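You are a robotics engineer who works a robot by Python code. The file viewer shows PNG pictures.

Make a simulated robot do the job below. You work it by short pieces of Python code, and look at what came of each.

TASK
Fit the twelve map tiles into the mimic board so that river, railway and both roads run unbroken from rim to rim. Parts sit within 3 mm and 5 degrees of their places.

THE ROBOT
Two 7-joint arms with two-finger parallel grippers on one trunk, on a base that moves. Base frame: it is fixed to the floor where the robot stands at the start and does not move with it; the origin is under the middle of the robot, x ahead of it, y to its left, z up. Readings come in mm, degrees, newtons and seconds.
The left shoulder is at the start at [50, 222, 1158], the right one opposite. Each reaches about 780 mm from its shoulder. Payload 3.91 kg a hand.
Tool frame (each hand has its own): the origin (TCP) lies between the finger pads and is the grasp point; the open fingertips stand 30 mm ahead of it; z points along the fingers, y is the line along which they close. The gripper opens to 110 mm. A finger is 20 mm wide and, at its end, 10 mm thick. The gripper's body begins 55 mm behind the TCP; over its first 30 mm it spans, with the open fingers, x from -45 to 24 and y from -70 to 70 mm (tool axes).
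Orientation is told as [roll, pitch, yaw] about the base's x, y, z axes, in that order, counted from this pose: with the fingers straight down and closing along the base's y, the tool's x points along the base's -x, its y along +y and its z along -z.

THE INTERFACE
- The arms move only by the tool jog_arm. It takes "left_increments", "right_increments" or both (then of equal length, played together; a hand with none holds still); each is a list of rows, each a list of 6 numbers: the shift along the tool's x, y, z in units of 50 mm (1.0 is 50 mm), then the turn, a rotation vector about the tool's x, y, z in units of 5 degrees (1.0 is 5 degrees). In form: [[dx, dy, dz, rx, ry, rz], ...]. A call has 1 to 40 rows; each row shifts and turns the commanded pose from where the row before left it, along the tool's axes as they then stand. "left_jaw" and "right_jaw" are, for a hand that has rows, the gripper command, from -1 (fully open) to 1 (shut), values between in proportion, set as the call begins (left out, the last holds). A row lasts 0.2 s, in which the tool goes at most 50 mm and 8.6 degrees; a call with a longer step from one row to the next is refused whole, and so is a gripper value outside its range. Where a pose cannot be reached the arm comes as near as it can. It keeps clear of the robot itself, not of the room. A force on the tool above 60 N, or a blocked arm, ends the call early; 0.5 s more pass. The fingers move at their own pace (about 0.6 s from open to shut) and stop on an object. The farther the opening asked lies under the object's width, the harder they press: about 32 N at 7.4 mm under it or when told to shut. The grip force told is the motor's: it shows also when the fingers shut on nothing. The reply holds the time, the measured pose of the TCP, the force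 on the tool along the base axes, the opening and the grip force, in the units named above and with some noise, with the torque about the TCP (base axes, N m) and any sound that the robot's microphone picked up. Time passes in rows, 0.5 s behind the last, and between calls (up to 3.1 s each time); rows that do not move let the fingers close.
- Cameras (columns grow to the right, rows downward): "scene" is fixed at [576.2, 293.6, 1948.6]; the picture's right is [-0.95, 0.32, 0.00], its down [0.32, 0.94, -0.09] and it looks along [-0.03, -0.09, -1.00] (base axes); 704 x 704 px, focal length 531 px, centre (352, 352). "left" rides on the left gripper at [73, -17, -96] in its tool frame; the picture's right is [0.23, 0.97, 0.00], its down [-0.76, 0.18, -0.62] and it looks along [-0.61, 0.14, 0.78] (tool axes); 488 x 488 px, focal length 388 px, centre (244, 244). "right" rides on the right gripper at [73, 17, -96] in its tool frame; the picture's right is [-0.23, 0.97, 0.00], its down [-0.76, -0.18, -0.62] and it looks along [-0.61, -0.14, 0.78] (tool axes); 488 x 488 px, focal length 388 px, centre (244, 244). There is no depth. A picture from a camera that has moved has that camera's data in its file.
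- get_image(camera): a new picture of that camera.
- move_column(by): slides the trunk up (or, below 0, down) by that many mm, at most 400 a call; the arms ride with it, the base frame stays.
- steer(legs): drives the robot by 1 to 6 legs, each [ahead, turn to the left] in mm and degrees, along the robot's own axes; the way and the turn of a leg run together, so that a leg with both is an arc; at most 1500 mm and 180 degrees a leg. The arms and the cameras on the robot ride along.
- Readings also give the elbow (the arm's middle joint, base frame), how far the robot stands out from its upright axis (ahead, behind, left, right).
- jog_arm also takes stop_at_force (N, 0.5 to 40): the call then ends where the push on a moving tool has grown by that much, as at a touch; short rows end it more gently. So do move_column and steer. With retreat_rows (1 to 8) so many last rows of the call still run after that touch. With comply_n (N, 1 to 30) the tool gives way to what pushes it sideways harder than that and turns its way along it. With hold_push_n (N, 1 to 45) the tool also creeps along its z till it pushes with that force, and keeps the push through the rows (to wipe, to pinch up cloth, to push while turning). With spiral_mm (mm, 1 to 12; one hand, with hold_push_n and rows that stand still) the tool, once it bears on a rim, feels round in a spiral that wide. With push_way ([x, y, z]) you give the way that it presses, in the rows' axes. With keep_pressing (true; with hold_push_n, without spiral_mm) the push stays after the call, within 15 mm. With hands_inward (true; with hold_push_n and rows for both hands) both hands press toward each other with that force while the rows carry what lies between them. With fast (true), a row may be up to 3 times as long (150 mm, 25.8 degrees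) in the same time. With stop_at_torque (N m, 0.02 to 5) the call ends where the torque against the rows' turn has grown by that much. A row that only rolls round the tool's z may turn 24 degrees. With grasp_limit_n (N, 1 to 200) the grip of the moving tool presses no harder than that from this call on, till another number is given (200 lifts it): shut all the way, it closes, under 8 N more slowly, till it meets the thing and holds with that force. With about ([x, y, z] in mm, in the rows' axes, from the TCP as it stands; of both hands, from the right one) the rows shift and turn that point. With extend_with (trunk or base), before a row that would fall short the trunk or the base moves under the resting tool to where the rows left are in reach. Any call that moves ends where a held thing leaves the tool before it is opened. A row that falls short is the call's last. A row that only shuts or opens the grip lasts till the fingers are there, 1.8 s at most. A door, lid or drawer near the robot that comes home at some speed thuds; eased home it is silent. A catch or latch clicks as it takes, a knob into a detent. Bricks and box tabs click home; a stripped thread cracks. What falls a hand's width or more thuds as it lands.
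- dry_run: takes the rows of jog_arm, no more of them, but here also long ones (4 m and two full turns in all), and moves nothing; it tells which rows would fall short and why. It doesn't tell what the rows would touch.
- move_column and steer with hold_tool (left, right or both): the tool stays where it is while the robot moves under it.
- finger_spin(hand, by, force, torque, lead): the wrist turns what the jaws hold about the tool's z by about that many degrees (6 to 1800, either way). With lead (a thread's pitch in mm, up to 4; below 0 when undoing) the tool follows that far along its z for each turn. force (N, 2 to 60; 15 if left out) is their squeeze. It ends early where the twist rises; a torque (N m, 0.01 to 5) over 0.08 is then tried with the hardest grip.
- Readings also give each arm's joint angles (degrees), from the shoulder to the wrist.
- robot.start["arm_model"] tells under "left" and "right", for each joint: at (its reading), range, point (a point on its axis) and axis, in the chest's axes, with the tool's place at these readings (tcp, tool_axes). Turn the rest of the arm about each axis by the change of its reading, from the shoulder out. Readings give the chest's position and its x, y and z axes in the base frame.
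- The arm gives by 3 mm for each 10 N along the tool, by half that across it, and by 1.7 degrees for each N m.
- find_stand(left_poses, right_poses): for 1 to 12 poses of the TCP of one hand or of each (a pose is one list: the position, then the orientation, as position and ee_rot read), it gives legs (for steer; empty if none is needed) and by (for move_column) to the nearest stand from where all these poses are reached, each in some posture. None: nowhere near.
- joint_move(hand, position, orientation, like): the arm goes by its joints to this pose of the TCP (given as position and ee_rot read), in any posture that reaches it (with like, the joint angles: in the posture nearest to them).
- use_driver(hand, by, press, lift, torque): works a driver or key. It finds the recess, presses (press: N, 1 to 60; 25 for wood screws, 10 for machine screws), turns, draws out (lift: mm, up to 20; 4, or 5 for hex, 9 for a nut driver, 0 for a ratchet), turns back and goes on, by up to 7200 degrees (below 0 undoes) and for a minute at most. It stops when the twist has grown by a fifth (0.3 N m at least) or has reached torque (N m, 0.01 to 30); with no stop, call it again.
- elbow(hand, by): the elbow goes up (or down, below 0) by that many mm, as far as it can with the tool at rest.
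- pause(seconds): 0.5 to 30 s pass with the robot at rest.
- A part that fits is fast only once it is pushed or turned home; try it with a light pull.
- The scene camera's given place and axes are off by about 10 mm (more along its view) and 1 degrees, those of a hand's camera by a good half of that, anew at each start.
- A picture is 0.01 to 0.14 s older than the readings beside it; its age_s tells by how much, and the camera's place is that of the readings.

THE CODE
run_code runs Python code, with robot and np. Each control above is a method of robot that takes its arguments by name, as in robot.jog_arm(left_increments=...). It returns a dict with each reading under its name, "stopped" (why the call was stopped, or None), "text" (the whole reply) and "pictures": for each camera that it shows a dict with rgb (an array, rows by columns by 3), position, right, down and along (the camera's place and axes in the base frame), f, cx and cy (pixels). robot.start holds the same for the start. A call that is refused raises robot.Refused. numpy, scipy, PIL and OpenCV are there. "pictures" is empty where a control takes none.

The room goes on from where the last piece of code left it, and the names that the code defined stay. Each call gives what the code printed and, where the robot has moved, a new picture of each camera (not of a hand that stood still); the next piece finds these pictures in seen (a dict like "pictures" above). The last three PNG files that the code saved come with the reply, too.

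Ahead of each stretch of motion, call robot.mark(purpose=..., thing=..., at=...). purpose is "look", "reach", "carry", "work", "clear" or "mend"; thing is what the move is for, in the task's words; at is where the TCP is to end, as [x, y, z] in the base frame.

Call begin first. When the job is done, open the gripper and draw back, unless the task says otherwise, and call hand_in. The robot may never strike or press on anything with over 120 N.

Request:
begin()

```text
The code runs in /workdir/runs/start0.
time_s: 0.0
left_position: [298.7, 168.5, 1142.7]
left_ee_rot: [-0.1, 0.0, 0.1]
left_ft_force: [0.6, -0.8, 0.1]
left_ft_torque: [0.01, -0.01, 0.01]
left_gripper_width: 110.1
left_grasp_force: 0.0
left_joint angles: [106.0, 48.2, -68.2, 124.6, -60.4, 110.2, -96.0]
left_elbow: [253.9, 432.7, 1223.4]
right_position: [400.6, -39.3, 1130.5]
right_ee_rot: [0.0, 0.0, 0.1]
right_ft_force: [-0.1, 0.1, -0.2]
right_ft_torque: [0.01, 0.04, 0.01]
right_gripper_width: 110.3
right_grasp_force: 0.2
right_joint angles: [97.7, 17.9, -68.5, 94.3, -80.2, 113.0, -100.2]
right_elbow: [333.3, -295.7, 1203.4]
trunk travel left (down, up): [-400.0, 82.0]
robot x, y, heading: [-0.5, -2.4, -0.1]
stands out: [447.0, 293.0, 499.0, 361.0]
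chest position: [-0.5, 1.0, 1157.6]
chest axes: [[1.0, 0.0, 0.0], [0.0, 1.0, 0.0], [0.0, 0.0, 1.0]]
at 0 s; pictures: scene, right, left
```

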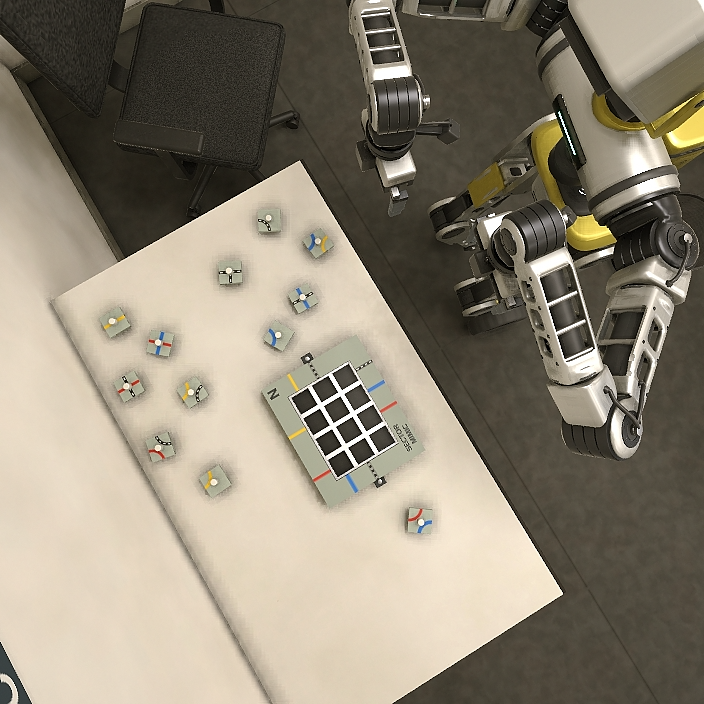

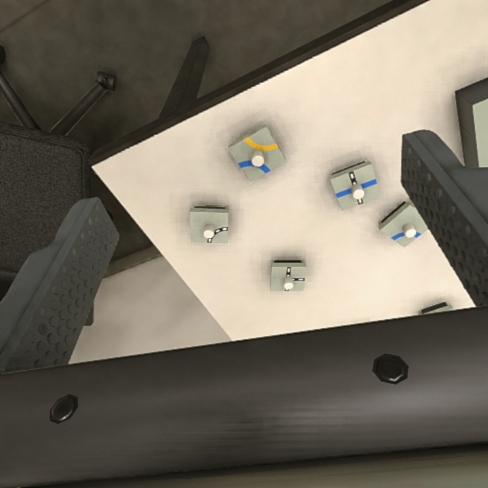

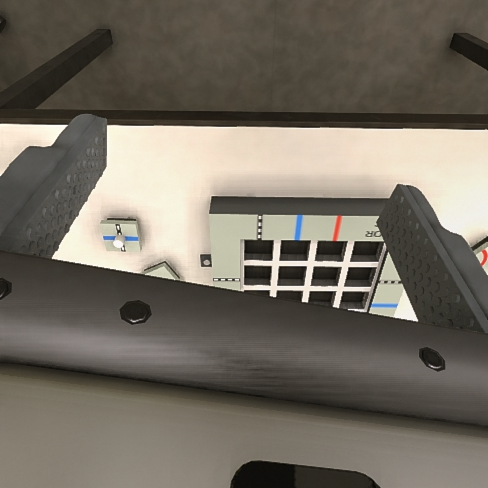

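```python
from PIL import Image
import cv2, os, json
print(robot.start.keys())
S=robot.start['pictures']
for k,v in S.items():
    print(k,{a:b for a,b in v.items() if a!='rgb'})
    Image.fromarray(v['rgb']).save(f'start_{k}.png')
print(robot.start['arm_model'])
im=Image.fromarray(S['scene']['rgb'])
im.crop((240,315,440,515)).resize((1200,1200),Image.LANCZOS).save('a.png')
im.crop((90,190,350,510)).resize((1040,1280),Image.LANCZOS).save('b.png')
print(os.getcwd())
```

```text
dict_keys(['stopped', 'text', 'time_s', 'left_position', 'left_ee_rot', 'left_ft_force', 'left_ft_torque', 'left_gripper_width', 'left_grasp_force', 'left_joint angles', 'left_elbow', 'right_position', 'right_ee_rot', 'right_ft_force', 'right_ft_torque', 'right_gripper_width', 'right_grasp_force', 'right_joint angles', 'right_elbow', 'trunk travel left (down, up)', 'robot x, y, heading', 'stands out', 'chest position', 'chest axes', 'pictures', 'arm_model'])
scene {'position': array([ 576.2,  293.6, 1948.6]), 'right': array([-0.9478,  0.3188,  0.    ]), 'down': array([ 0.3174,  0.9436, -0.0948]), 'along': array([-0.0302, -0.0899, -0.9955]), 'f': 530.6, 'cx': 352.0, 'cy': 352.0, 'age_s': 0.089}
right {'position': array([ 328.2,  -22.6, 1225.8]), 'right': array([0.2287, 0.9735, 0.0012]), 'down': array([ 0.7615, -0.1797,  0.6229]), 'along': array([ 0.6065, -0.1416, -0.7824]), 'f': 388.0, 'cx': 244.0, 'cy': 244.0, 'age_s': 0.081}
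left {'position': array([ 225.6,  150.5, 1238.4]), 'right': array([-2.291e-01,  9.734e-01, -4.000e-04]), 'down': array([0.762 , 0.1797, 0.6223]), 'along': array([ 0.6058,  0.1423, -0.7828]), 'f': 388.0, 'cx': 244.0, 'cy': 244.0, 'age_s': 0.072}
{'left': {'at': [106.03, 48.2, -68.21, 124.61, -60.43, 110.21, -95.99], 'range': [[-66.0, 170.0], [-23.0, 147.0], [-147.0, 147.0], [2.0, 144.0], [-164.0, 164.0], [-115.0, 115.0], [-172.0, 172.0]], 'point': [[50.0, 157.8, 0.0], [50.0, 222.2, 0.0], [107.2, 288.8, 16.4], [251.9, 431.7, 65.7], [278.0, 351.0, 106.9], [297.4, 168.3, 174.8], [297.4, 168.3, 119.8]], 'axis': [[0.0, -1.0, 0.0], [-0.2762, 0.0, 0.9611], [-0.6406, -0.7455, -0.1841], [0.5225, -0.2474, -0.816], [-0.0993, 0.9328, -0.3464], [0.9944, 0.1058, -0.0001], [0.0, 0.0011, 1.0]], 'slides': [False, False, False, False, False, False, False], 'tcp': [297.4, 168.1, -15.2], 'tool_axes': [[-1.0, -0.0014, 0.0], [-0.0014, 1.0, -0.0011], [0.0, -0.0011, -1.0]]}, 'right': {'at': [97.66, 17.88, -68.47, 94.27, -80.21, 113.03, -100.2], 'range': [[-66.0, 170.0], [-23.0, 147.0], [-147.0, 147.0], [2.0, 144.0], [-164.0, 164.0], [-115.0, 115.0], [-172.0, 172.0]], 'point': [[50.0, -157.8, 0.0], [50.0, -222.2, 0.0], [134.2, -249.6, 11.3], [335.4, -295.9, 45.8], [369.6, -217.2, 85.0], [401.5, -39.8, 161.6], [401.5, -39.8, 106.6]], 'axis': [[0.0, -1.0, 0.0], [0.1333, 0.0, -0.9911], [0.9432, -0.307, 0.1268], [-0.2356, -0.3493, 0.9069], [0.1631, 0.9057, 0.3913], [-0.9842, 0.1772, 0.0], [0.0, 0.0001, -1.0]], 'slides': [False, False, False, False, False, False, False], 'tcp': [401.5, -39.8, -28.4], 'tool_axes': [[-1.0, 0.0002, 0.0], [0.0002, 1.0, 0.0001], [0.0, 0.0001, -1.0]]}}
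/workdir/runs/start0
at 0 s; pictures: start_left.png, a.png, b.png
```

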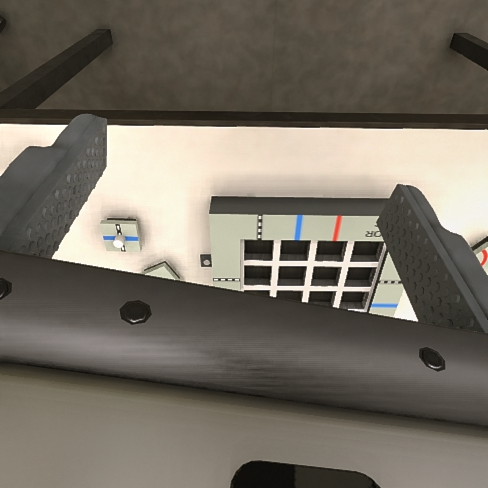

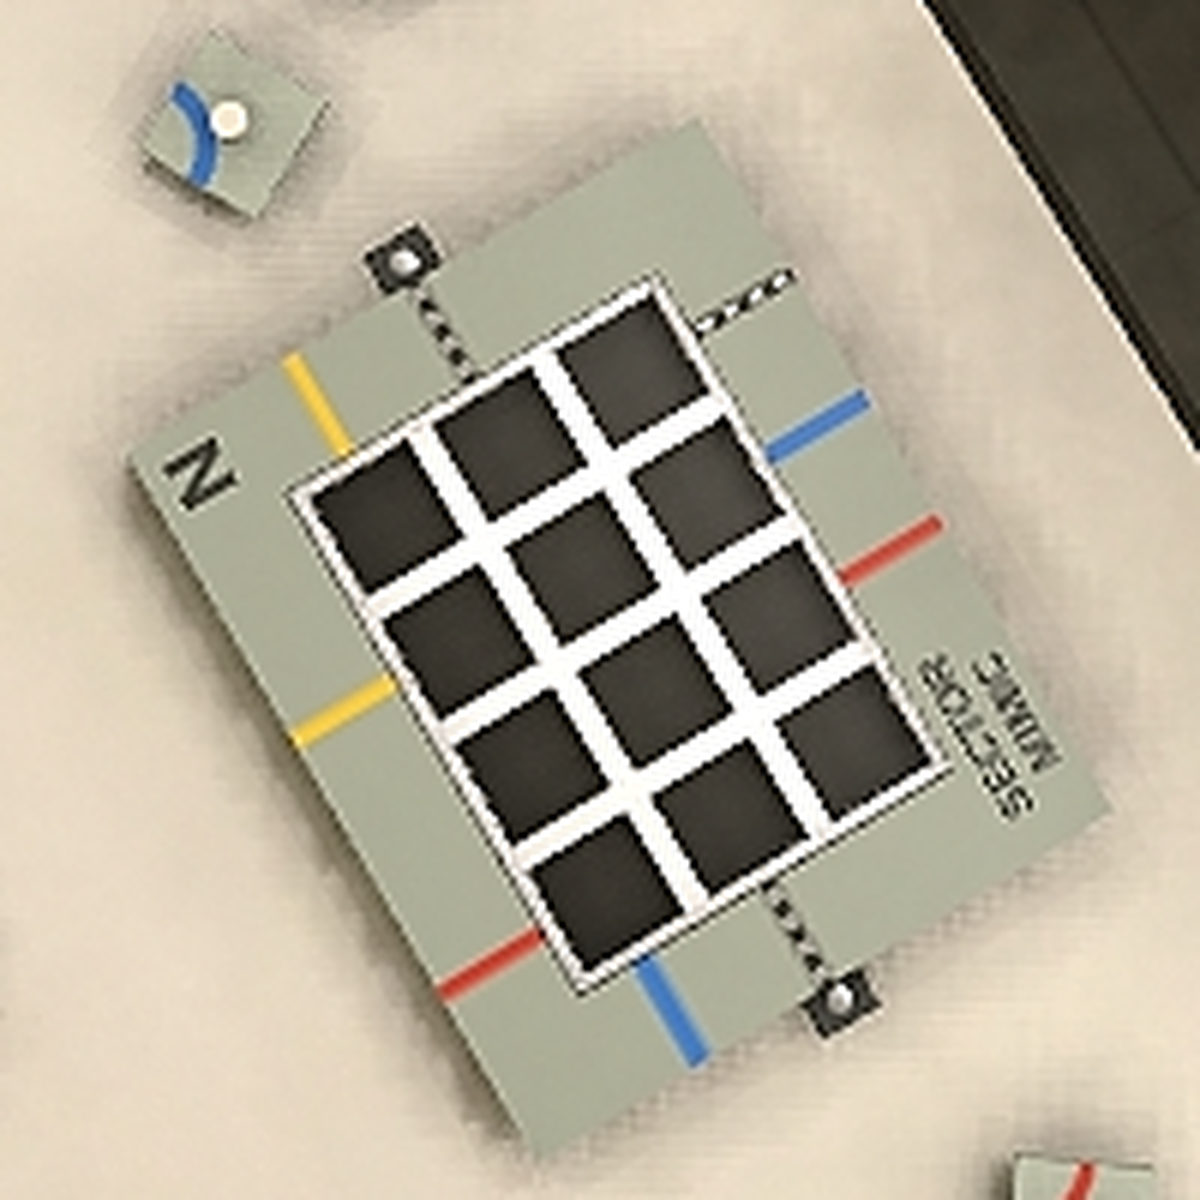

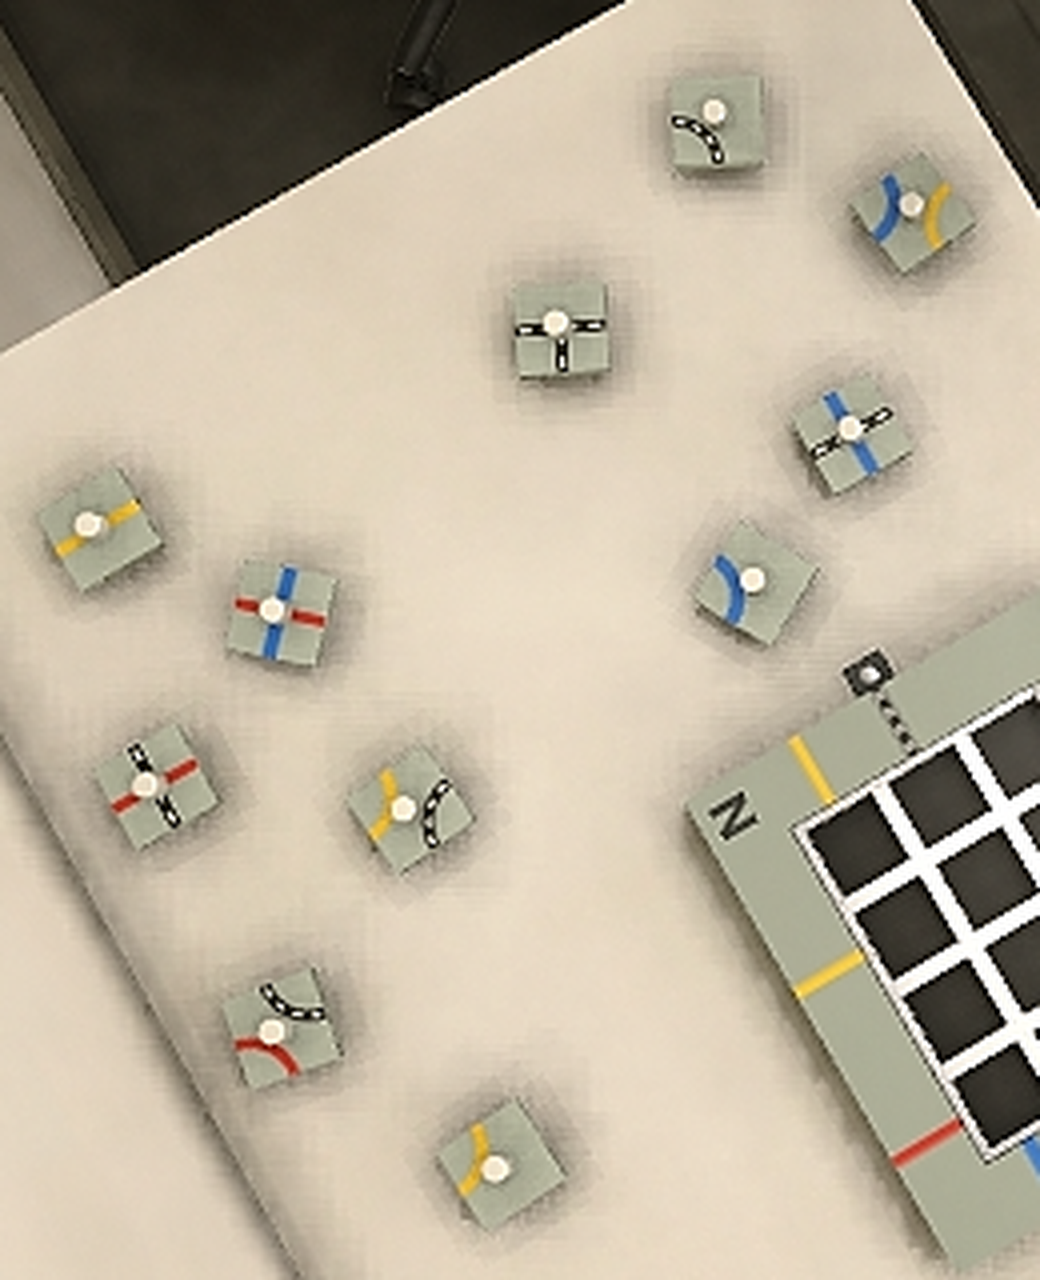

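```python
def grab(cam,n=1):
    acc=[];
    for i in range(n):
        r=robot.get_image(camera=cam)
        p=r['pictures'][cam]
        acc.append(p['rgb'].astype(np.float32))
    p=dict(p); p['rgb']=np.clip(np.mean(acc,0)+.5,0,255).astype(np.uint8); p['fl']=np.mean(acc,0)
    return p,r
sc0,r=grab('scene',6); print(r['text'])
R0,r=grab('right',4); L0,r=grab('left',4)
print(r['time_s'])
def crop(p,box,s,name):
    im=Image.fromarray(p['rgb']).crop(box); im.resize((int(im.width*s),int(im.height*s)),Image.BICUBIC).save(name)
crop(R0,(170,110,450,330),4.5,'a.png')
crop(L0,(80,170,488,330),3.5,'b.png')
crop(sc0,(380,480,460,560),8,'c.png')
```

```text
taken
Traceback (most recent call last):
  File "code2", line 12, in <module>
    print(r['time_s'])
          ~^^^^^^^^^^
KeyError: 'time_s'
at 0 s; pictures: none, as the robot has not moved
```

```python
print(r.keys())
def crop(p,box,s,name):
    im=Image.fromarray(p['rgb']).crop(box); im.resize((int(im.width*s),int(im.height*s)),Image.BICUBIC).save(name)
crop(R0,(170,110,450,330),4.5,'a.png')
crop(L0,(80,170,488,330),3.5,'b.png')
crop(sc0,(380,480,460,560),8,'c.png')
```

```text
dict_keys(['stopped', 'text', 'taken', 'pictures'])
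at 0 s; pictures: a.png, b.png, c.png
```

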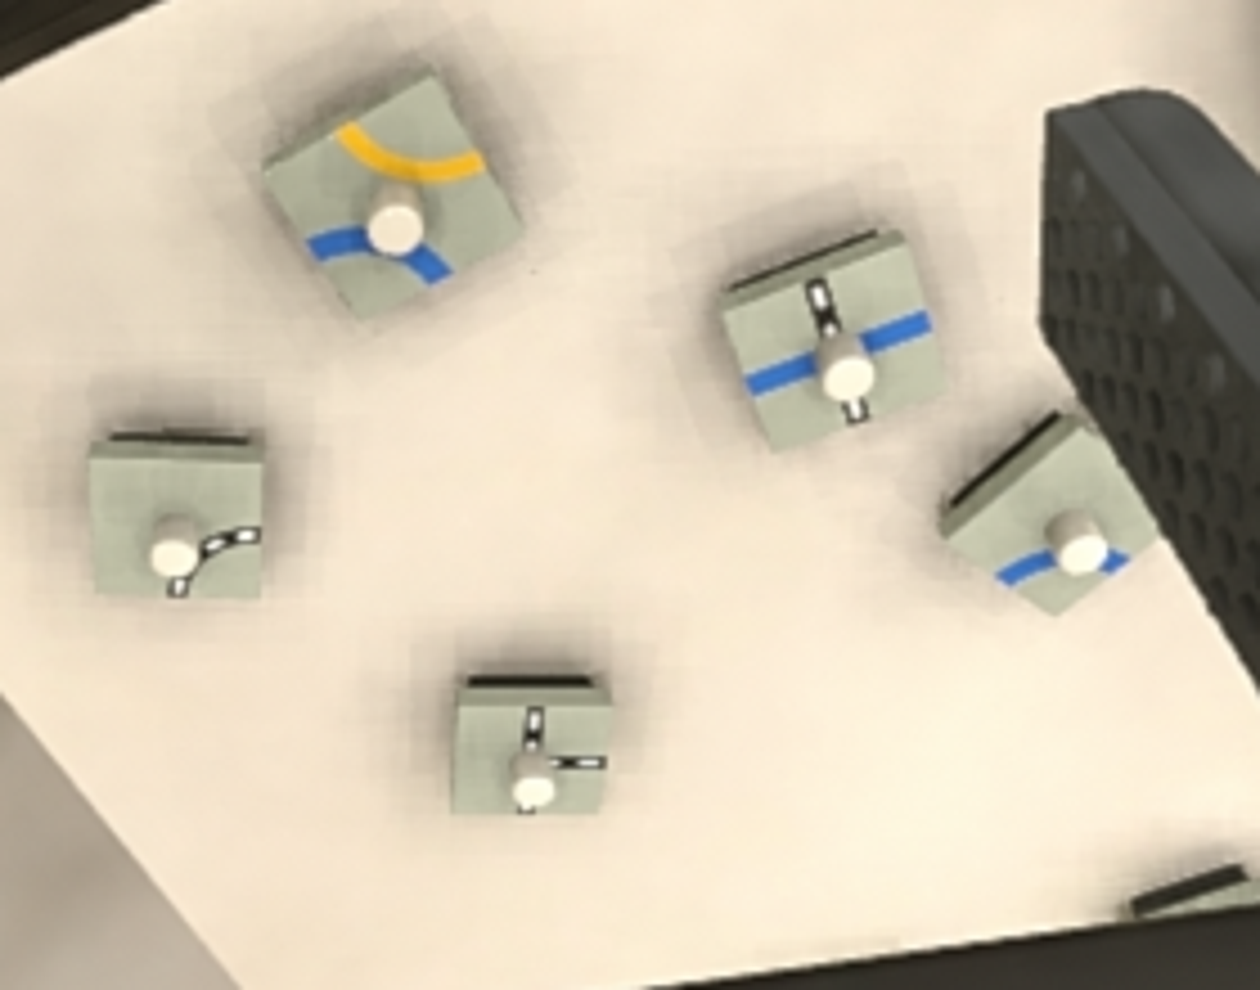

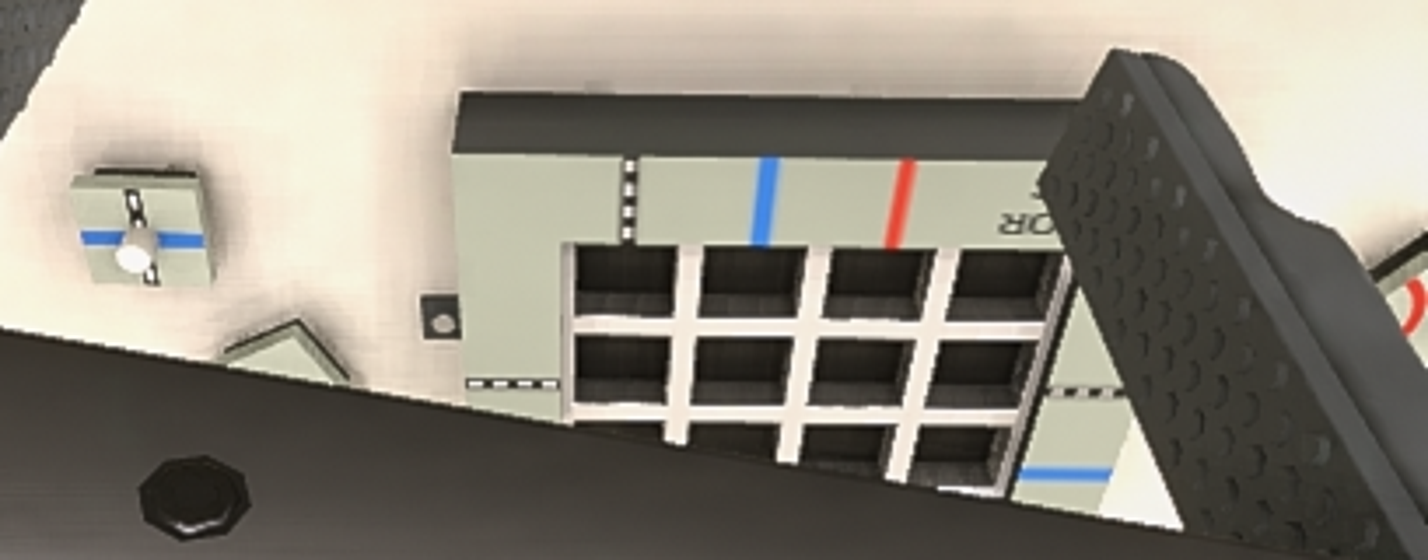

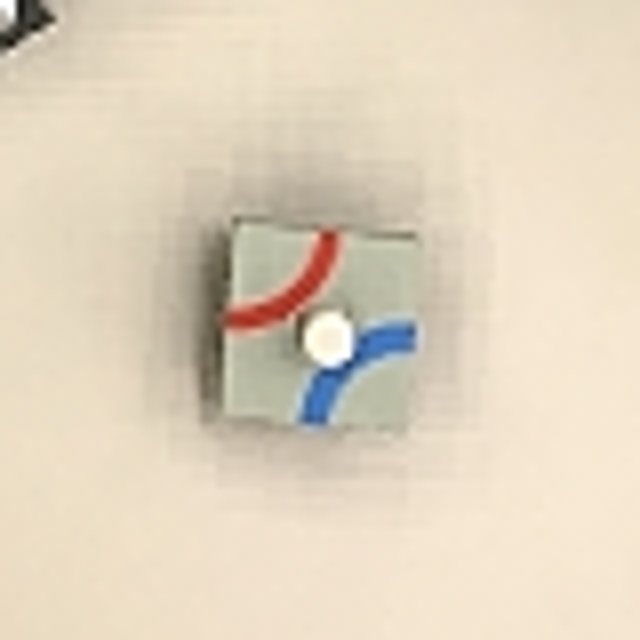

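```python
# edges order N,E,S,W (seen from above, clockwise)
tiles={'A':'kk..','B':'bbyy','C':'kkk.','D':'bkbk','E':'bb..','F':'y.y.','G':'brbr','H':'rkrk','I':'yykk','J':'rrkk','K':'yy..','L':'rrbb'}
Nr=['r','.','y','.']; Sr=['.','r','b','k']; Wr=['b','k','.']; Er=['y','k','.']
sols=[]
def rec(i,g,used):
    if i==12: sols.append(dict(g)); return
    r,c=divmod(i,4)
    for t,e in tiles.items():
        if t in used: continue
        for e2 in {e[k:]+e[:k] for k in range(4)}:
            if e2[0]!=(Nr[c] if r==0 else g[(r-1,c)][1][2]): continue
            if e2[3]!=(Wr[r] if c==0 else g[(r,c-1)][1][1]): continue
            if r==2 and e2[2]!=Sr[c]: continue
            if c==3 and e2[1]!=Er[r]: continue
            g[(r,c)]=(t,e2); rec(i+1,g,used|{t}); del g[(r,c)]
rec(0,{},set())
for s in sols:
    for r in range(3): print([s[(r,c)] for c in range(4)])
    print()
def ray(p,u,v):
    d=p['along']+p['right']*(u-p['cx'])/p['f']+p['down']*(v-p['cy'])/p['f']; return np.array(p['position'],float),d/np.linalg.norm(d)
def tri(obs):
    A=np.zeros((3,3));b=np.zeros(3)
    rs=[ray(*o) for o in obs]
    for o,d in rs:
        M=np.eye(3)-np.outer(d,d);A+=M;b+=M@o
    X=np.linalg.solve(A,b)
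    return X,[np.linalg.norm(np.cross(X-o,d)) for o,d in rs]
def onz(p,u,v,z):
    o,d=ray(p,u,v); return o+d*(z-o[2])/d[2]
def proj(p,X):
    d=np.asarray(X)-p['position']; z=d@p['along']; return np.stack([p['cx']+p['f']*(d@p['right'])/z,p['cy']+p['f']*(d@p['down'])/z],-1)
np.set_printoptions(precision=2,suppress=True,linewidth=150)
kn_sc={'A':(90+713/4,190+110/4),'B':(90+911/4,190+204/4),'C':(90+555/4,190+322/4),'D':(90+850/4,190+428/4),'E':(90+752/4,190+580/4)}
kn_R={'A':(173,554),'B':(395,229),'C':(533,790),'D':(848,377),'E':(1081,551)}
for k in kn_sc:
    u,v=kn_R[k]
    print(k,tri([(sc0,*kn_sc[k]),(R0,170+u/4.5,110+v/4.5)]))
print('D left',tri([(sc0,*kn_sc['D']),(L0,80+132/3.5,170+257/3.5)]))
print('D l r',tri([(R0,170+848/4.5,110+377/4.5),(L0,80+132/3.5,170+257/3.5)]))
print('board corner',tri([(sc0,240+697/6,315+120/6),(L0,80+453/3.5,170+154/3.5)]))
print('table corner',tri([(sc0,300.5,160),(R0,92,165)]))
```

```text
[('G', 'rbrb'), ('E', '..bb'), ('F', 'y.y.'), ('K', '.yy.')]
[('J', 'rrkk'), ('L', 'bbrr'), ('B', 'yybb'), ('I', 'ykky')]
[('A', 'kk..'), ('H', 'rkrk'), ('D', 'bkbk'), ('C', 'k.kk')]

A (array([ 620.85, -144.13,  813.8 ]), [np.float64(5.148995953068632), np.float64(5.14899595306875)])
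B (array([532.92, -58.25, 816.56]), [np.float64(5.590322504295546), np.float64(5.590322504295546)])
C (array([736.91, -56.  , 819.75]), [np.float64(5.80093872147963), np.float64(5.800938721479557)])
D (array([601.51,  51.02, 822.71]), [np.float64(6.702886209073236), np.float64(6.702886209073259)])
E (array([676.15, 113.13, 823.39]), [np.float64(7.282822817790238), np.float64(7.2828228177901755)])
D left (array([605.66,  46.74, 801.26]), [np.float64(6.106006923118758), np.float64(6.106006923118792)])
D l r (array([599.39,  56.43, 812.7 ]), [np.float64(3.8696320417201844), np.float64(3.869632041720077)])
board corner (array([519.87, 165.39, 810.35]), [np.float64(6.825677411339894), np.float64(6.825677411339969)])
table corner (array([ 511.31, -271.85,  765.98]), [np.float64(3.019222717181188), np.float64(3.019222717180867)])
at 0 s; pictures: none, as the robot has not moved
```

```python
kn_sc.update({'F':(90+88/4,190+524/4),'G':(90+271/4,190+610/4),'H':(90+145/4,190+785/4),'I':(90+403/4,190+808/4),'J':(90+271/4,190+1031/4),'K':(90+496/4,190+1168/4),'L':(380+329/8,480+338/8)})
for k,v in kn_sc.items(): print(k,onz(sc0,*v,815))
for n,v in {'SE':(655,275),'SW':(948,768),'NW':(582,995),'NE':(287,493)}.items(): print(n,onz(sc0,240+v[0]/6,315+v[1]/6,805))
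for n,v in {'SE':(697,120),'SW':(1113,808),'NW':(540,1157),'NE':(128,457)}.items(): print(n,onz(sc0,240+v[0]/6,315+v[1]/6,805))
for v in [(300.5,160),(563,594),(52,298),(272,703)]: print('table',onz(sc0,*v,770))
for v,z in [((432,212),100),((460,300),100),((467,325),100),((545,130),500),((570,245),500)]: print('base',onz(sc0,*v,z))
crop(sc0,(400,0,704,470),3,'a.png')
crop(L0,(0,0,488,488),2,'b.png')
crop(R0,(0,0,488,488),2,'c.png')
print(robot.start['text'])
```

```text
A [ 621.64 -149.13  815.  ]
B [535.05 -64.11 815.  ]
C [739.38 -63.36 815.  ]
D [605.32  43.51 815.  ]
E [681.07 105.6  815.  ]
F [1011.29  -37.59  815.  ]
G [931.06  38.65 815.  ]
H [1021.6   107.28  815.  ]
I [894.77 162.85 815.  ]
J [994.96 252.93 815.  ]
K [903.43 358.56 815.  ]
L [518.92 574.7  815.  ]
SE [553.43 206.55 805.  ]
SW [510.72 406.14 805.  ]
NW [658.91 439.79 805.  ]
NE [703.19 238.75 805.  ]
SE [521.11 158.06 805.  ]
SW [459.84 438.05 805.  ]
NW [690.54 488.06 805.  ]
NE [753.23 208.36 805.  ]
table [ 511.14 -273.25  770.  ]
table [278.53 823.75 770.  ]
table [1142.13 -144.17  770.  ]
table [935.58 835.16 770.  ]
base [  86.95 -260.33  100.  ]
base [ 99.67  73.38 100.  ]
base [106.39 165.18 100.  ]
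base [-193.31 -265.23  500.  ]
base [-141.31   72.23  500.  ]
time_s: 0.0
left_position: [298.7, 168.5, 1142.7]
left_ee_rot: [-0.1, 0.0, 0.1]
left_ft_force: [0.6, -0.8, 0.1]
left_ft_torque: [0.01, -0.01, 0.01]
left_gripper_width: 110.1
left_grasp_force: 0.0
left_joint angles: [106.0, 48.2, -68.2, 124.6, -60.4, 110.2, -96.0]
left_elbow: [253.9, 432.7, 1223.4]
right_position: [400.6, -39.3, 1130.5]
right_ee_rot: [0.0, 0.0, 0.1]
right_ft_force: [-0.1, 0.1, -0.2]
right_ft_torque: [0.01, 0.04, 0.01]
right_gripper_width: 110.3
right_grasp_force: 0.2
right_joint angles: [97.7, 17.9, -68.5, 94.3, -80.2, 113.0, -100.2]
right_elbow: [333.3, -295.7, 1203.4]
trunk travel left (down, up): [-400.0, 82.0]
robot x, y, heading: [-0.5, -2.4, -0.1]
stands out: [447.0, 293.0, 499.0, 361.0]
chest position: [-0.5, 1.0, 1157.6]
chest axes: [[1.0, 0.0, 0.0], [0.0, 1.0, 0.0], [0.0, 0.0, 1.0]]
at 0 s; pictures: a.png, b.png, c.png
```

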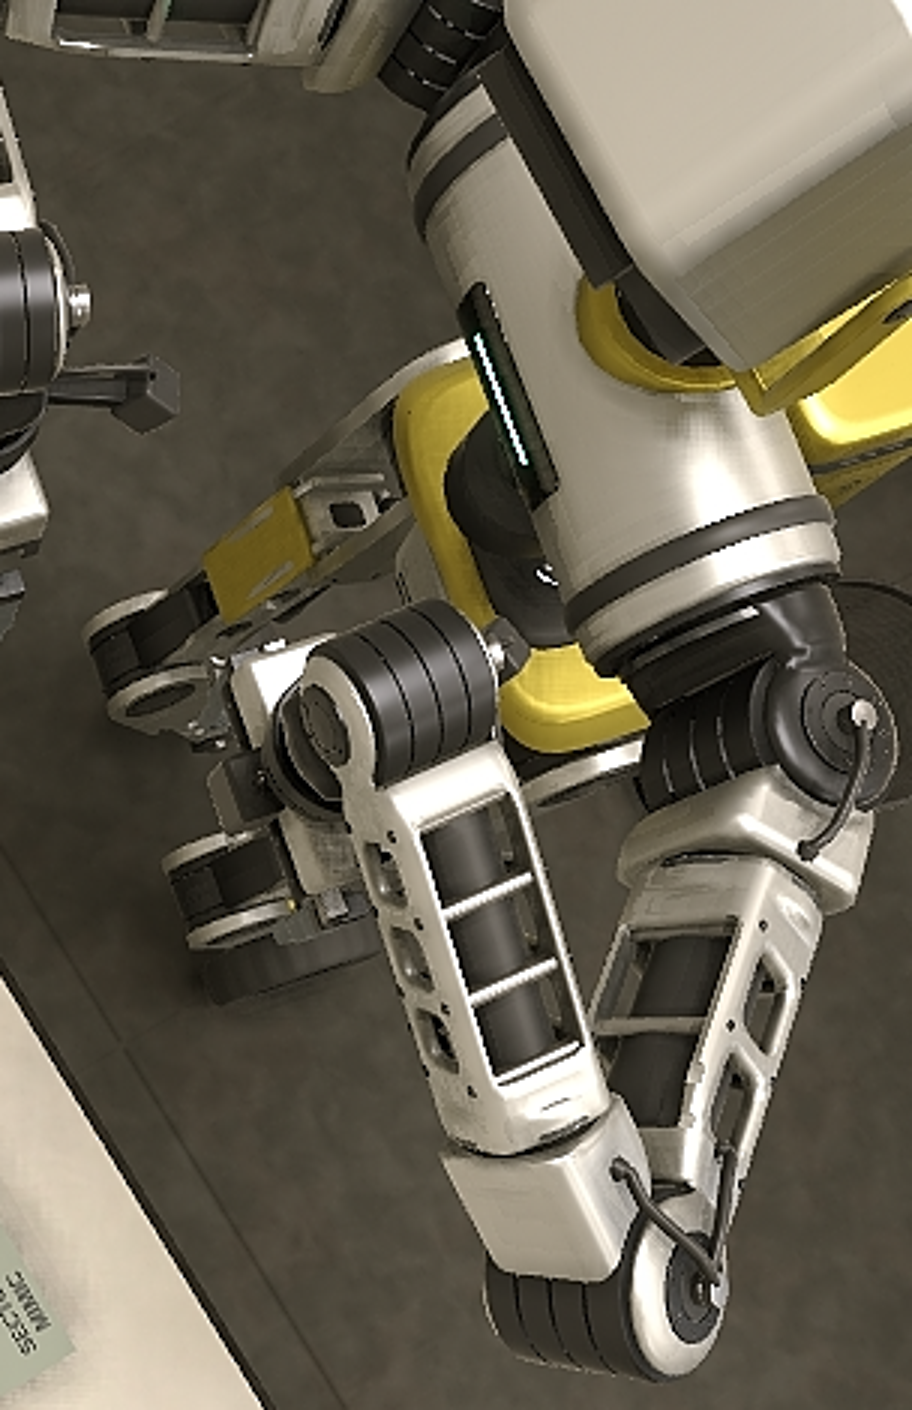

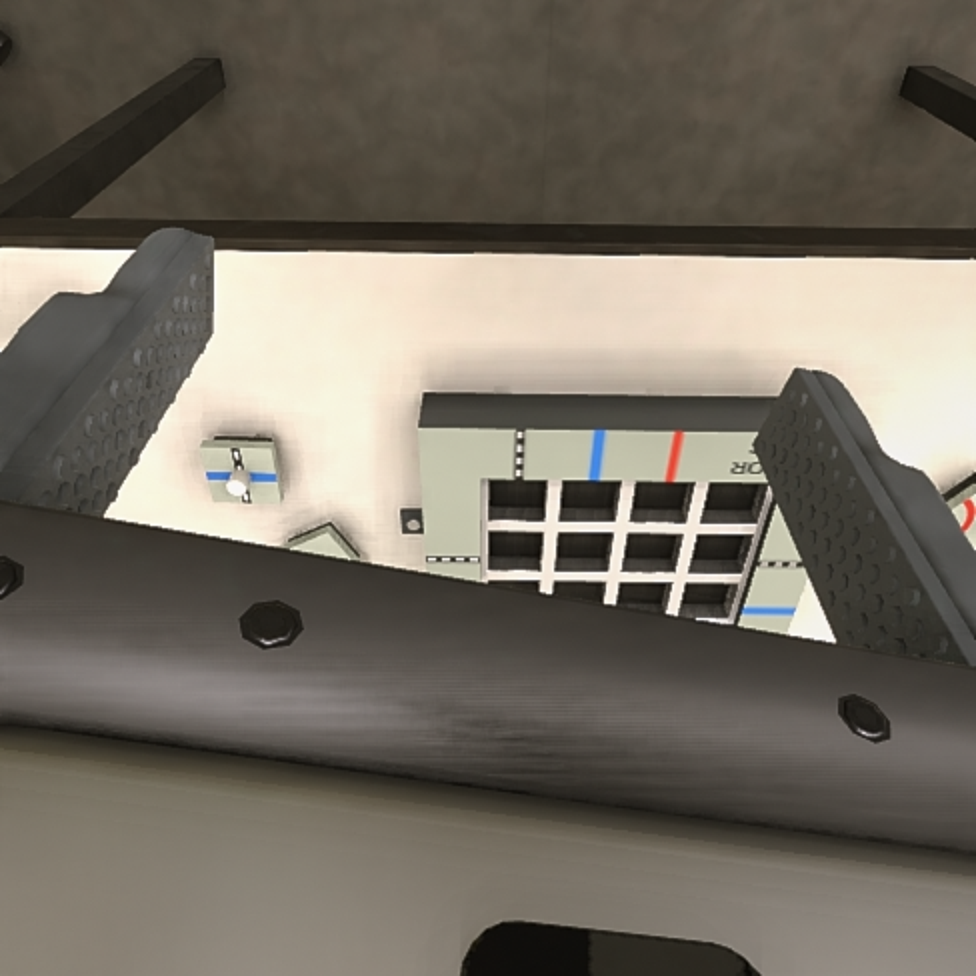

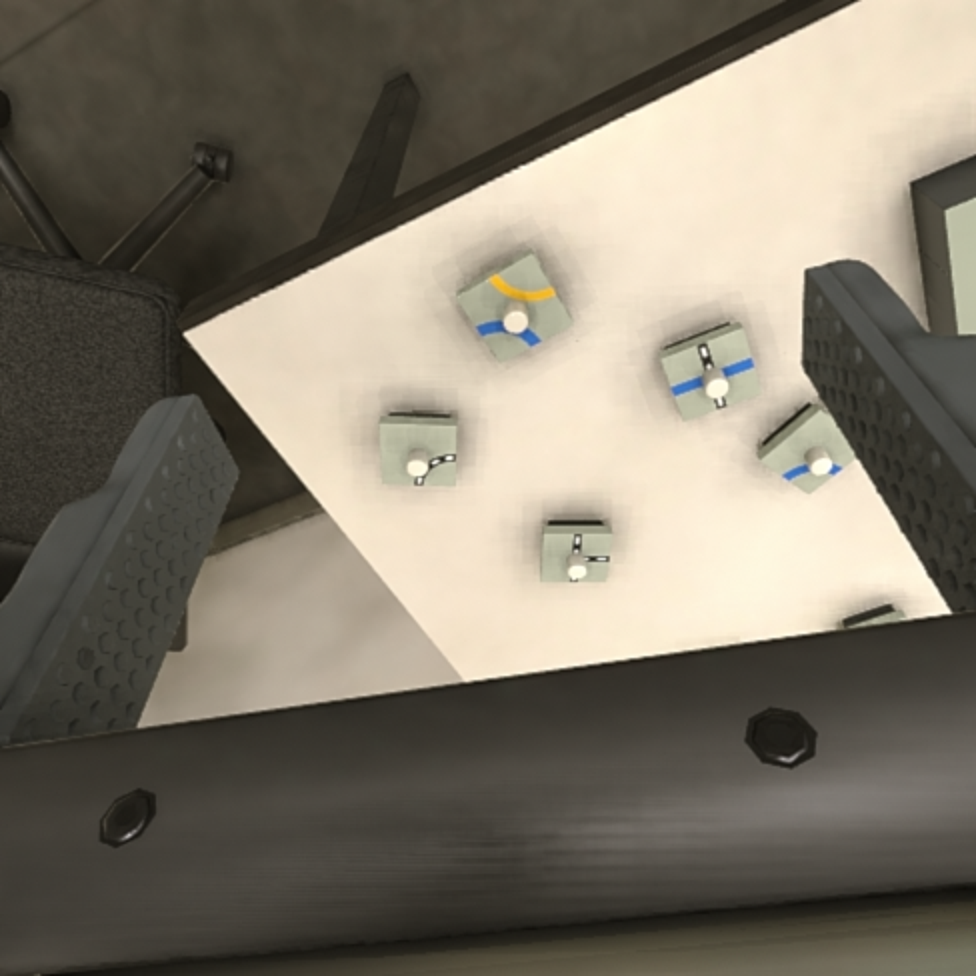

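```python
KN={k:onz(sc0,*v,815) for k,v in kn_sc.items()}
P0=np.array([511.1,-273.3]); ta=np.radians(12.0); U=np.array([np.cos(ta),np.sin(ta)]); V=np.array([-np.sin(ta),np.cos(ta)])
def uv(p): d=np.asarray(p)[:2]-P0; return np.array([d@U,d@V])
for k in KN: print(k,uv(KN[k]))
for v in [(120,255),(25,85)]: print('baseboard floor',uv(onz(sc0,*v,0)))
for v in [(52,298),(272,703)]: print('far edge',uv(onz(sc0,*v,770)))
for v in [(103,33),(460,38)]: print('leg foot',uv(onz(L0,*v,0)))
for hand in ['left','right']:
  for k in 'HJFK':
    for pitch in [0,-20,-35]:
        try:
            r=robot.find_stand(**{hand+'_poses':[[*KN[k][:2],830,0,pitch,12]]})
            print(hand,k,pitch,r['text'].replace('\n','; '))
        except robot.Refused as e: print('ref',e)
```

```text
A [133.94  98.47]
B [ 66.92 199.64]
C [266.94 157.89]
D [158.03 290.3 ]
E [245.04 335.28]
F [538.27 126.56]
G [475.65 217.82]
H [578.47 266.12]
I [465.96 346.85]
J [582.69 414.13]
K [515.13 536.48]
L [183.96 827.84]
baseboard floor [ 650.73 -377.04]
baseboard floor [  648.9  -1158.28]
far edge [644.09  -4.9 ]
far edge [645.66 995.98]
leg foot [34.63 76.76]
leg foot [  25.18 1097.42]
left H 0 legs: None; by: None
left H -20 legs: [[225.0, 0.0], [0.0, -60.0]]; by: -100.0
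left H -35 legs: [[225.0, 0.0], [0.0, -60.0]]; by: -100.0
left J 0 legs: None; by: None
left J -20 legs: [[225.0, 0.0], [0.0, -60.0]]; by: -100.0
left J -35 legs: [[225.0, 0.0], [0.0, -60.0]]; by: -100.0
left F 0 legs: None; by: None
left F -20 legs: [[0.0, -18.4], [237.2, 0.0], [0.0, -41.6]]; by: -100.0
left F -35 legs: [[0.0, -18.4], [237.2, 0.0], [0.0, -41.6]]; by: -100.0
left K 0 legs: [[0.0, 18.4], [237.2, 0.0], [0.0, -78.4]]; by: -300.0
left K -20 legs: [[225.0, 0.0], [0.0, -30.0]]; by: -100.0
left K -35 legs: [[0.0, 18.4], [237.2, 0.0], [0.0, -33.4]]; by: -100.0
right H 0 legs: None; by: None
right H -20 legs: [[225.0, 0.0], [0.0, 90.0]]; by: -100.0
right H -35 legs: [[225.0, 0.0], [0.0, 90.0]]; by: -100.0
right J 0 legs: None; by: None
right J -20 legs: [[0.0, 18.4], [237.2, 0.0], [0.0, 71.6]]; by: -100.0
right J -35 legs: [[0.0, 18.4], [237.2, 0.0], [0.0, 71.6]]; by: -100.0
right F 0 legs: None; by: None
right F -20 legs: [[225.0, 0.0], [0.0, 60.0]]; by: -100.0
right F -35 legs: [[225.0, 0.0], [0.0, 60.0]]; by: -100.0
right K 0 legs: [[0.0, 18.4], [237.2, 0.0], [0.0, 71.6]]; by: -100.0
right K -20 legs: [[0.0, 18.4], [237.2, 0.0], [0.0, 71.6]]; by: 0.0
right K -35 legs: [[0.0, 56.3], [270.4, 0.0], [0.0, 3.7]]; by: -100.0
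at 0 s; pictures: scene
```

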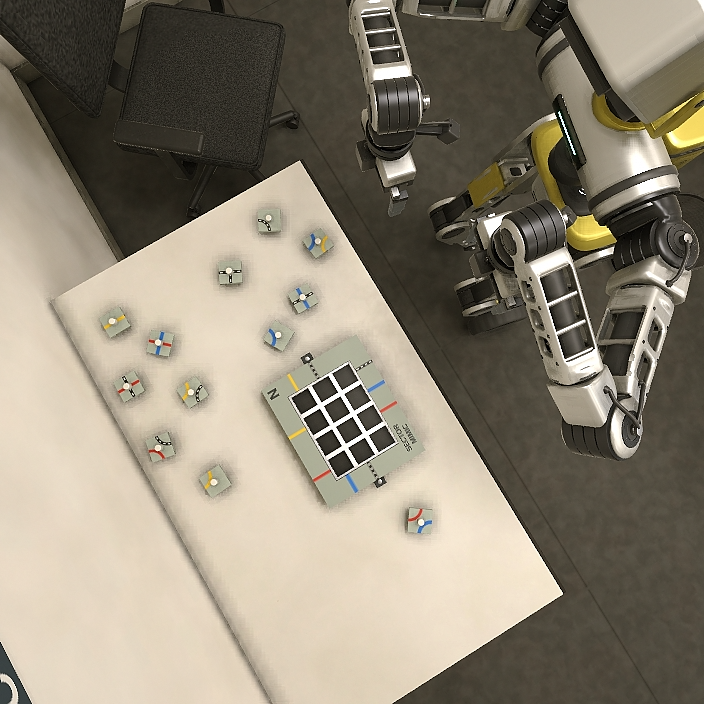

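```python
for p in [[0,1300,830],[-1000,300,830],[0,1600,830],[1000,300,1000],[950,300,830],[980,300,830]]:
    r=robot.find_stand(left_poses=[[*p,0,0,180]]); print(p,r['text'].replace('\n','; '))
im=sc0['fl'][90:350,410:670]
im=np.clip((im/255)**0.6*255,0,255).astype(np.uint8)
Image.fromarray(im).resize((1300,1300),Image.BICUBIC).save('a.png')
```

```text
[0, 1300, 830] legs: [[0.0, -90.0], [-675.0, 0.0], [0.0, 90.0]]; by: 0.0
[-1000, 300, 830] legs: [[0.0, -32.5], [-977.9, 0.0], [0.0, 62.5]]; by: -100.0
[0, 1600, 830] legs: [[0.0, -90.0], [-975.0, 0.0], [0.0, 90.0]]; by: 0.0
[1000, 300, 1000] legs: None; by: None
[950, 300, 830] legs: [[0.0, 18.4], [237.2, 0.0], [0.0, -78.4]]; by: -300.0
[980, 300, 830] legs: None; by: None
at 0 s; pictures: scene, a.png
```

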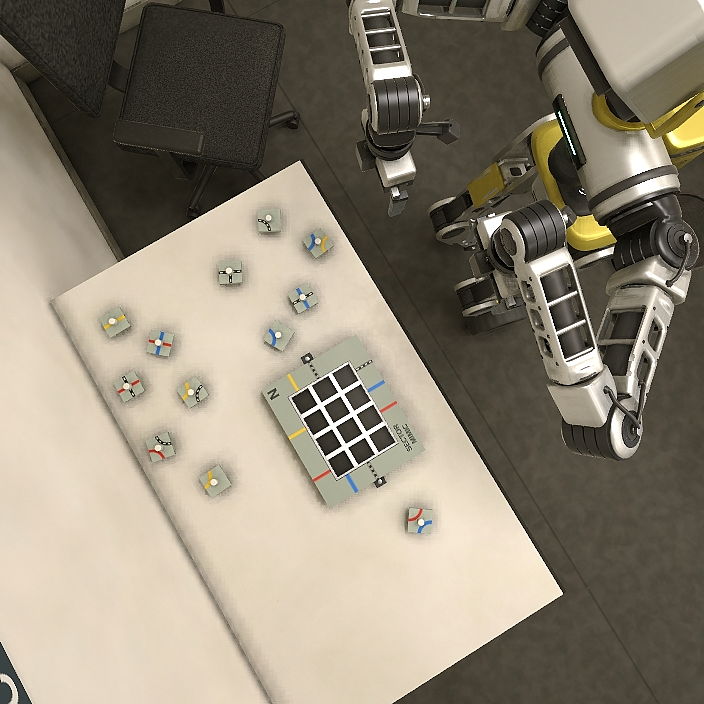

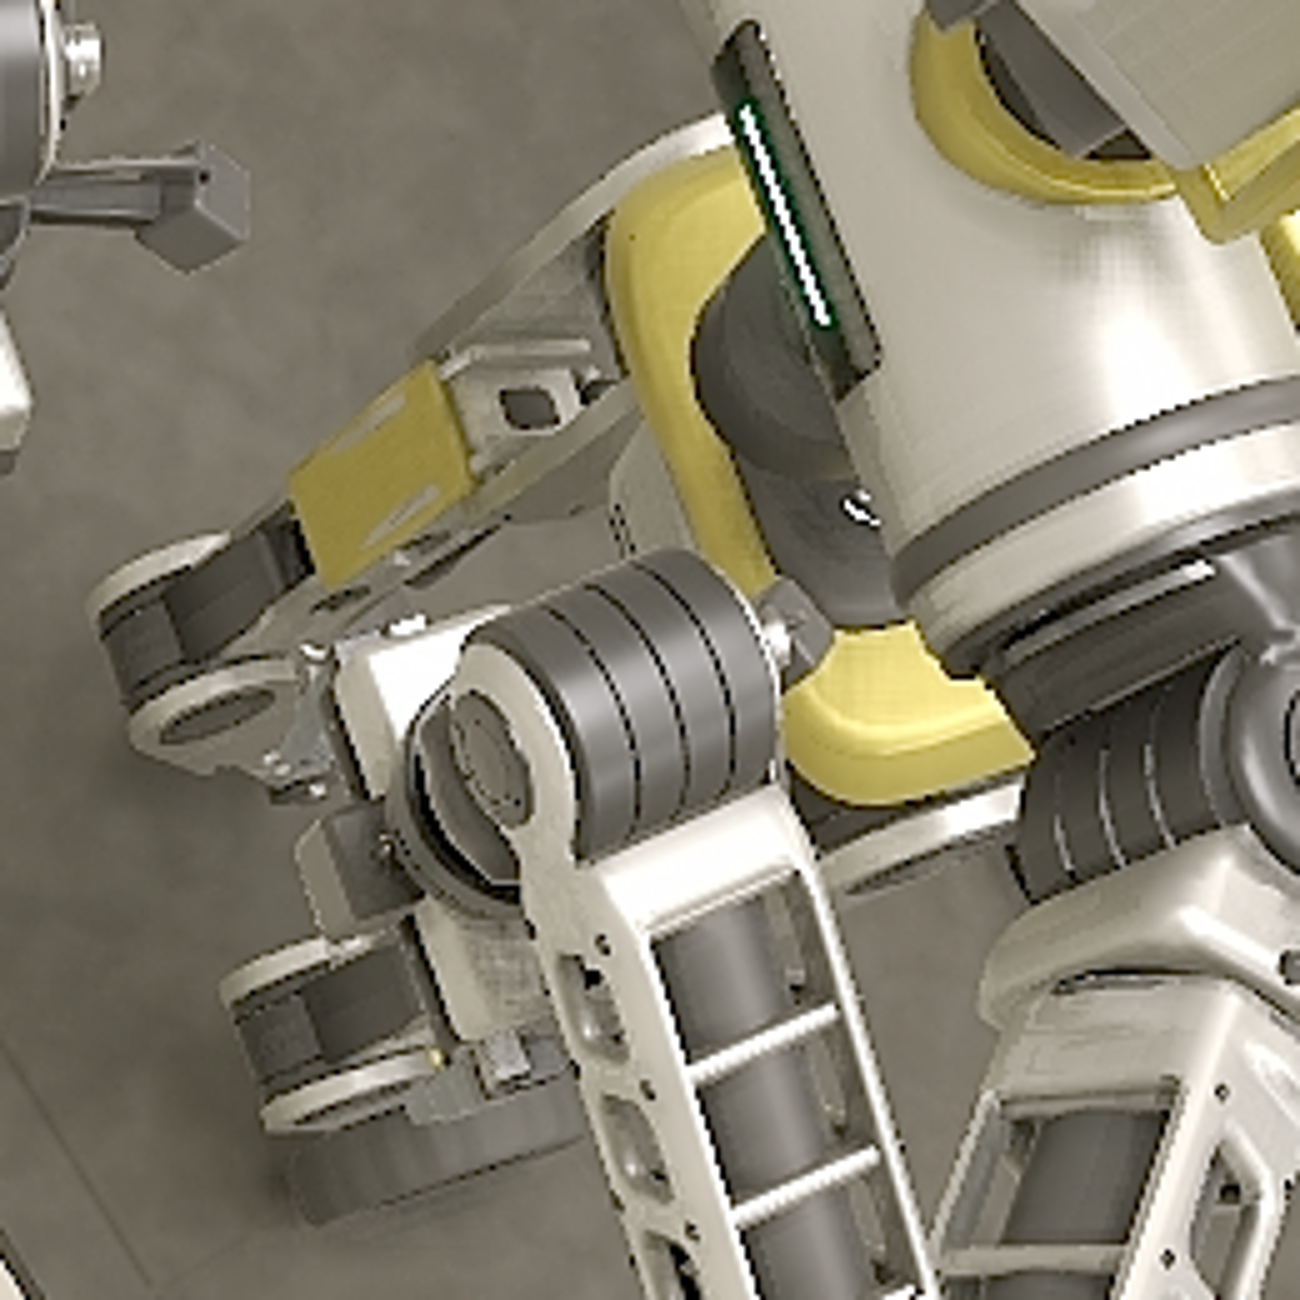

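```python
def sym(pr,pl):
    o1,d1=ray(sc0,410+pr[0]/5,90+pr[1]/5); o2,d2=ray(sc0,410+pl[0]/5,90+pl[1]/5)
    m=np.array([1,-1,1]);o1=o1*m;d1=d1*m
    t=np.linalg.lstsq(np.c_[d1,-d2],o2-o1,rcond=None)[0]
    return (o1+t[0]*d1).round(),(o2+t[1]*d2).round()
print('knee outer',sym((88,605),(262,1115)))
print('knee inner',sym((128,720),(222,990)))
print('pelvis corner',sym((680,215),(850,720)))
print('hip plate',sym((700,125),(950,835)))
print('led',sym((745,105),(823,322)))
for z in [400,500,600,700,800,900]:
    print(z,'knee',onz(sc0,410+262/5,90+1115/5,z),onz(sc0,410+88/5,90+605/5,z),'pelvis front',onz(sc0,410+650/5,90+420/5,z),'hip side',onz(sc0,410+920/5,90+880/5,z))

from scipy.spatial.transform import Rotation as Rot
AM=robot.start['arm_model']
def fk(hand,q,full=False):
    m=AM[hand]; R=np.eye(3); t=np.zeros(3); pts=[];axs=[]
    for i in range(7):
        a=np.array(m['axis'][i]); a=a/np.linalg.norm(a); p=np.array(m['point'][i])
        pts.append(R@p+t); axs.append(R@a)
        Ri=Rot.from_rotvec(a*np.radians(q[i]-m['at'][i])).as_matrix()
        t=R@(p-Ri@p)+t; R=R@Ri
    P=R@np.array(m['tcp'])+t; T=R@np.array(m['tool_axes']).T
    return (P,T,np.array(pts),np.array(axs)) if full else (P,T)
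print(fk('left',[0]*7,True))
print(fk('left',[90,0,0,0,0,0,0],True))
```

```text
knee outer (array([197., 155., 475.]), array([202., 155., 473.]))
knee inner (array([200.,  82., 483.]), array([202.,  82., 482.]))
pelvis corner (array([  6., 114., 875.]), array([ 14., 114., 871.]))
hip plate (array([-41., 167., 829.]), array([-33., 167., 825.]))
led (array([ 119.,   37., 1149.]), array([ 121.,   37., 1148.]))
400 knee [183.41 148.03 400.  ] [ 177.86 -177.58  400.  ] pelvis front [-183.07 -178.02  400.  ] hip side [-235.79  139.65  400.  ]
500 knee [208.77 157.43 500.  ] [ 203.58 -147.15  500.  ] pelvis front [-134.05 -147.57  500.  ] hip side [-183.36  149.59  500.  ]
600 knee [234.14 166.83 600.  ] [ 229.31 -116.73  600.  ] pelvis front [ -85.02 -117.11  600.  ] hip side [-130.93  159.53  600.  ]
700 knee [259.5  176.23 700.  ] [255.03 -86.3  700.  ] pelvis front [-35.99 -86.66 700.  ] hip side [-78.49 169.47 700.  ]
800 knee [284.87 185.63 800.  ] [280.75 -55.87 800.  ] pelvis front [ 13.04 -56.2  800.  ] hip side [-26.06 179.41 800.  ]
900 knee [310.23 195.03 900.  ] [306.47 -25.45 900.  ] pelvis front [ 62.07 -25.75 900.  ] hip side [ 26.38 189.35 900.  ]
(array([  50.  ,  222.27, -775.63]), array([[-1.,  0.,  0.],
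       [ 0.,  1.,  0.],
       [-0.,  0., -1.]]), array([[  50.  ,  157.8 ,    0.  ],
       [  50.  ,  222.2 ,    0.  ],
       [  49.97,  222.23,  -89.31],
       [  69.99,  222.22, -297.61],
       [  49.97,  222.25, -389.75],
       [  49.94,  222.31, -585.63],
       [  50.  ,  222.31, -640.63]]), array([[ 0., -1.,  0.],
       [ 1.,  0.,  0.],
       [-0., -0.,  1.],
       [ 0., -1., -0.],
       [-0., -0.,  1.],
       [-0., -1., -0.],
       [-0., -0.,  1.]]))
(array([825.63, 222.27,   0.  ]), array([[ 0., -0.,  1.],
       [ 0.,  1.,  0.],
       [-1.,  0.,  0.]]), array([[ 50.  , 157.8 ,   0.  ],
       [ 50.  , 222.2 ,   0.  ],
       [139.31, 222.23,  -0.03],
       [347.61, 222.22,  19.99],
       [439.75, 222.25,  -0.03],
       [635.63, 222.31,  -0.06],
       [690.63, 222.31,   0.  ]]), array([[ 0., -1.,  0.],
       [-0.,  0.,  1.],
       [-1., -0., -0.],
       [ 0., -1.,  0.],
       [-1., -0., -0.],
       [ 0., -1., -0.],
       [-1., -0., -0.]]))
at 0 s; pictures: none, as the robot has not moved
```

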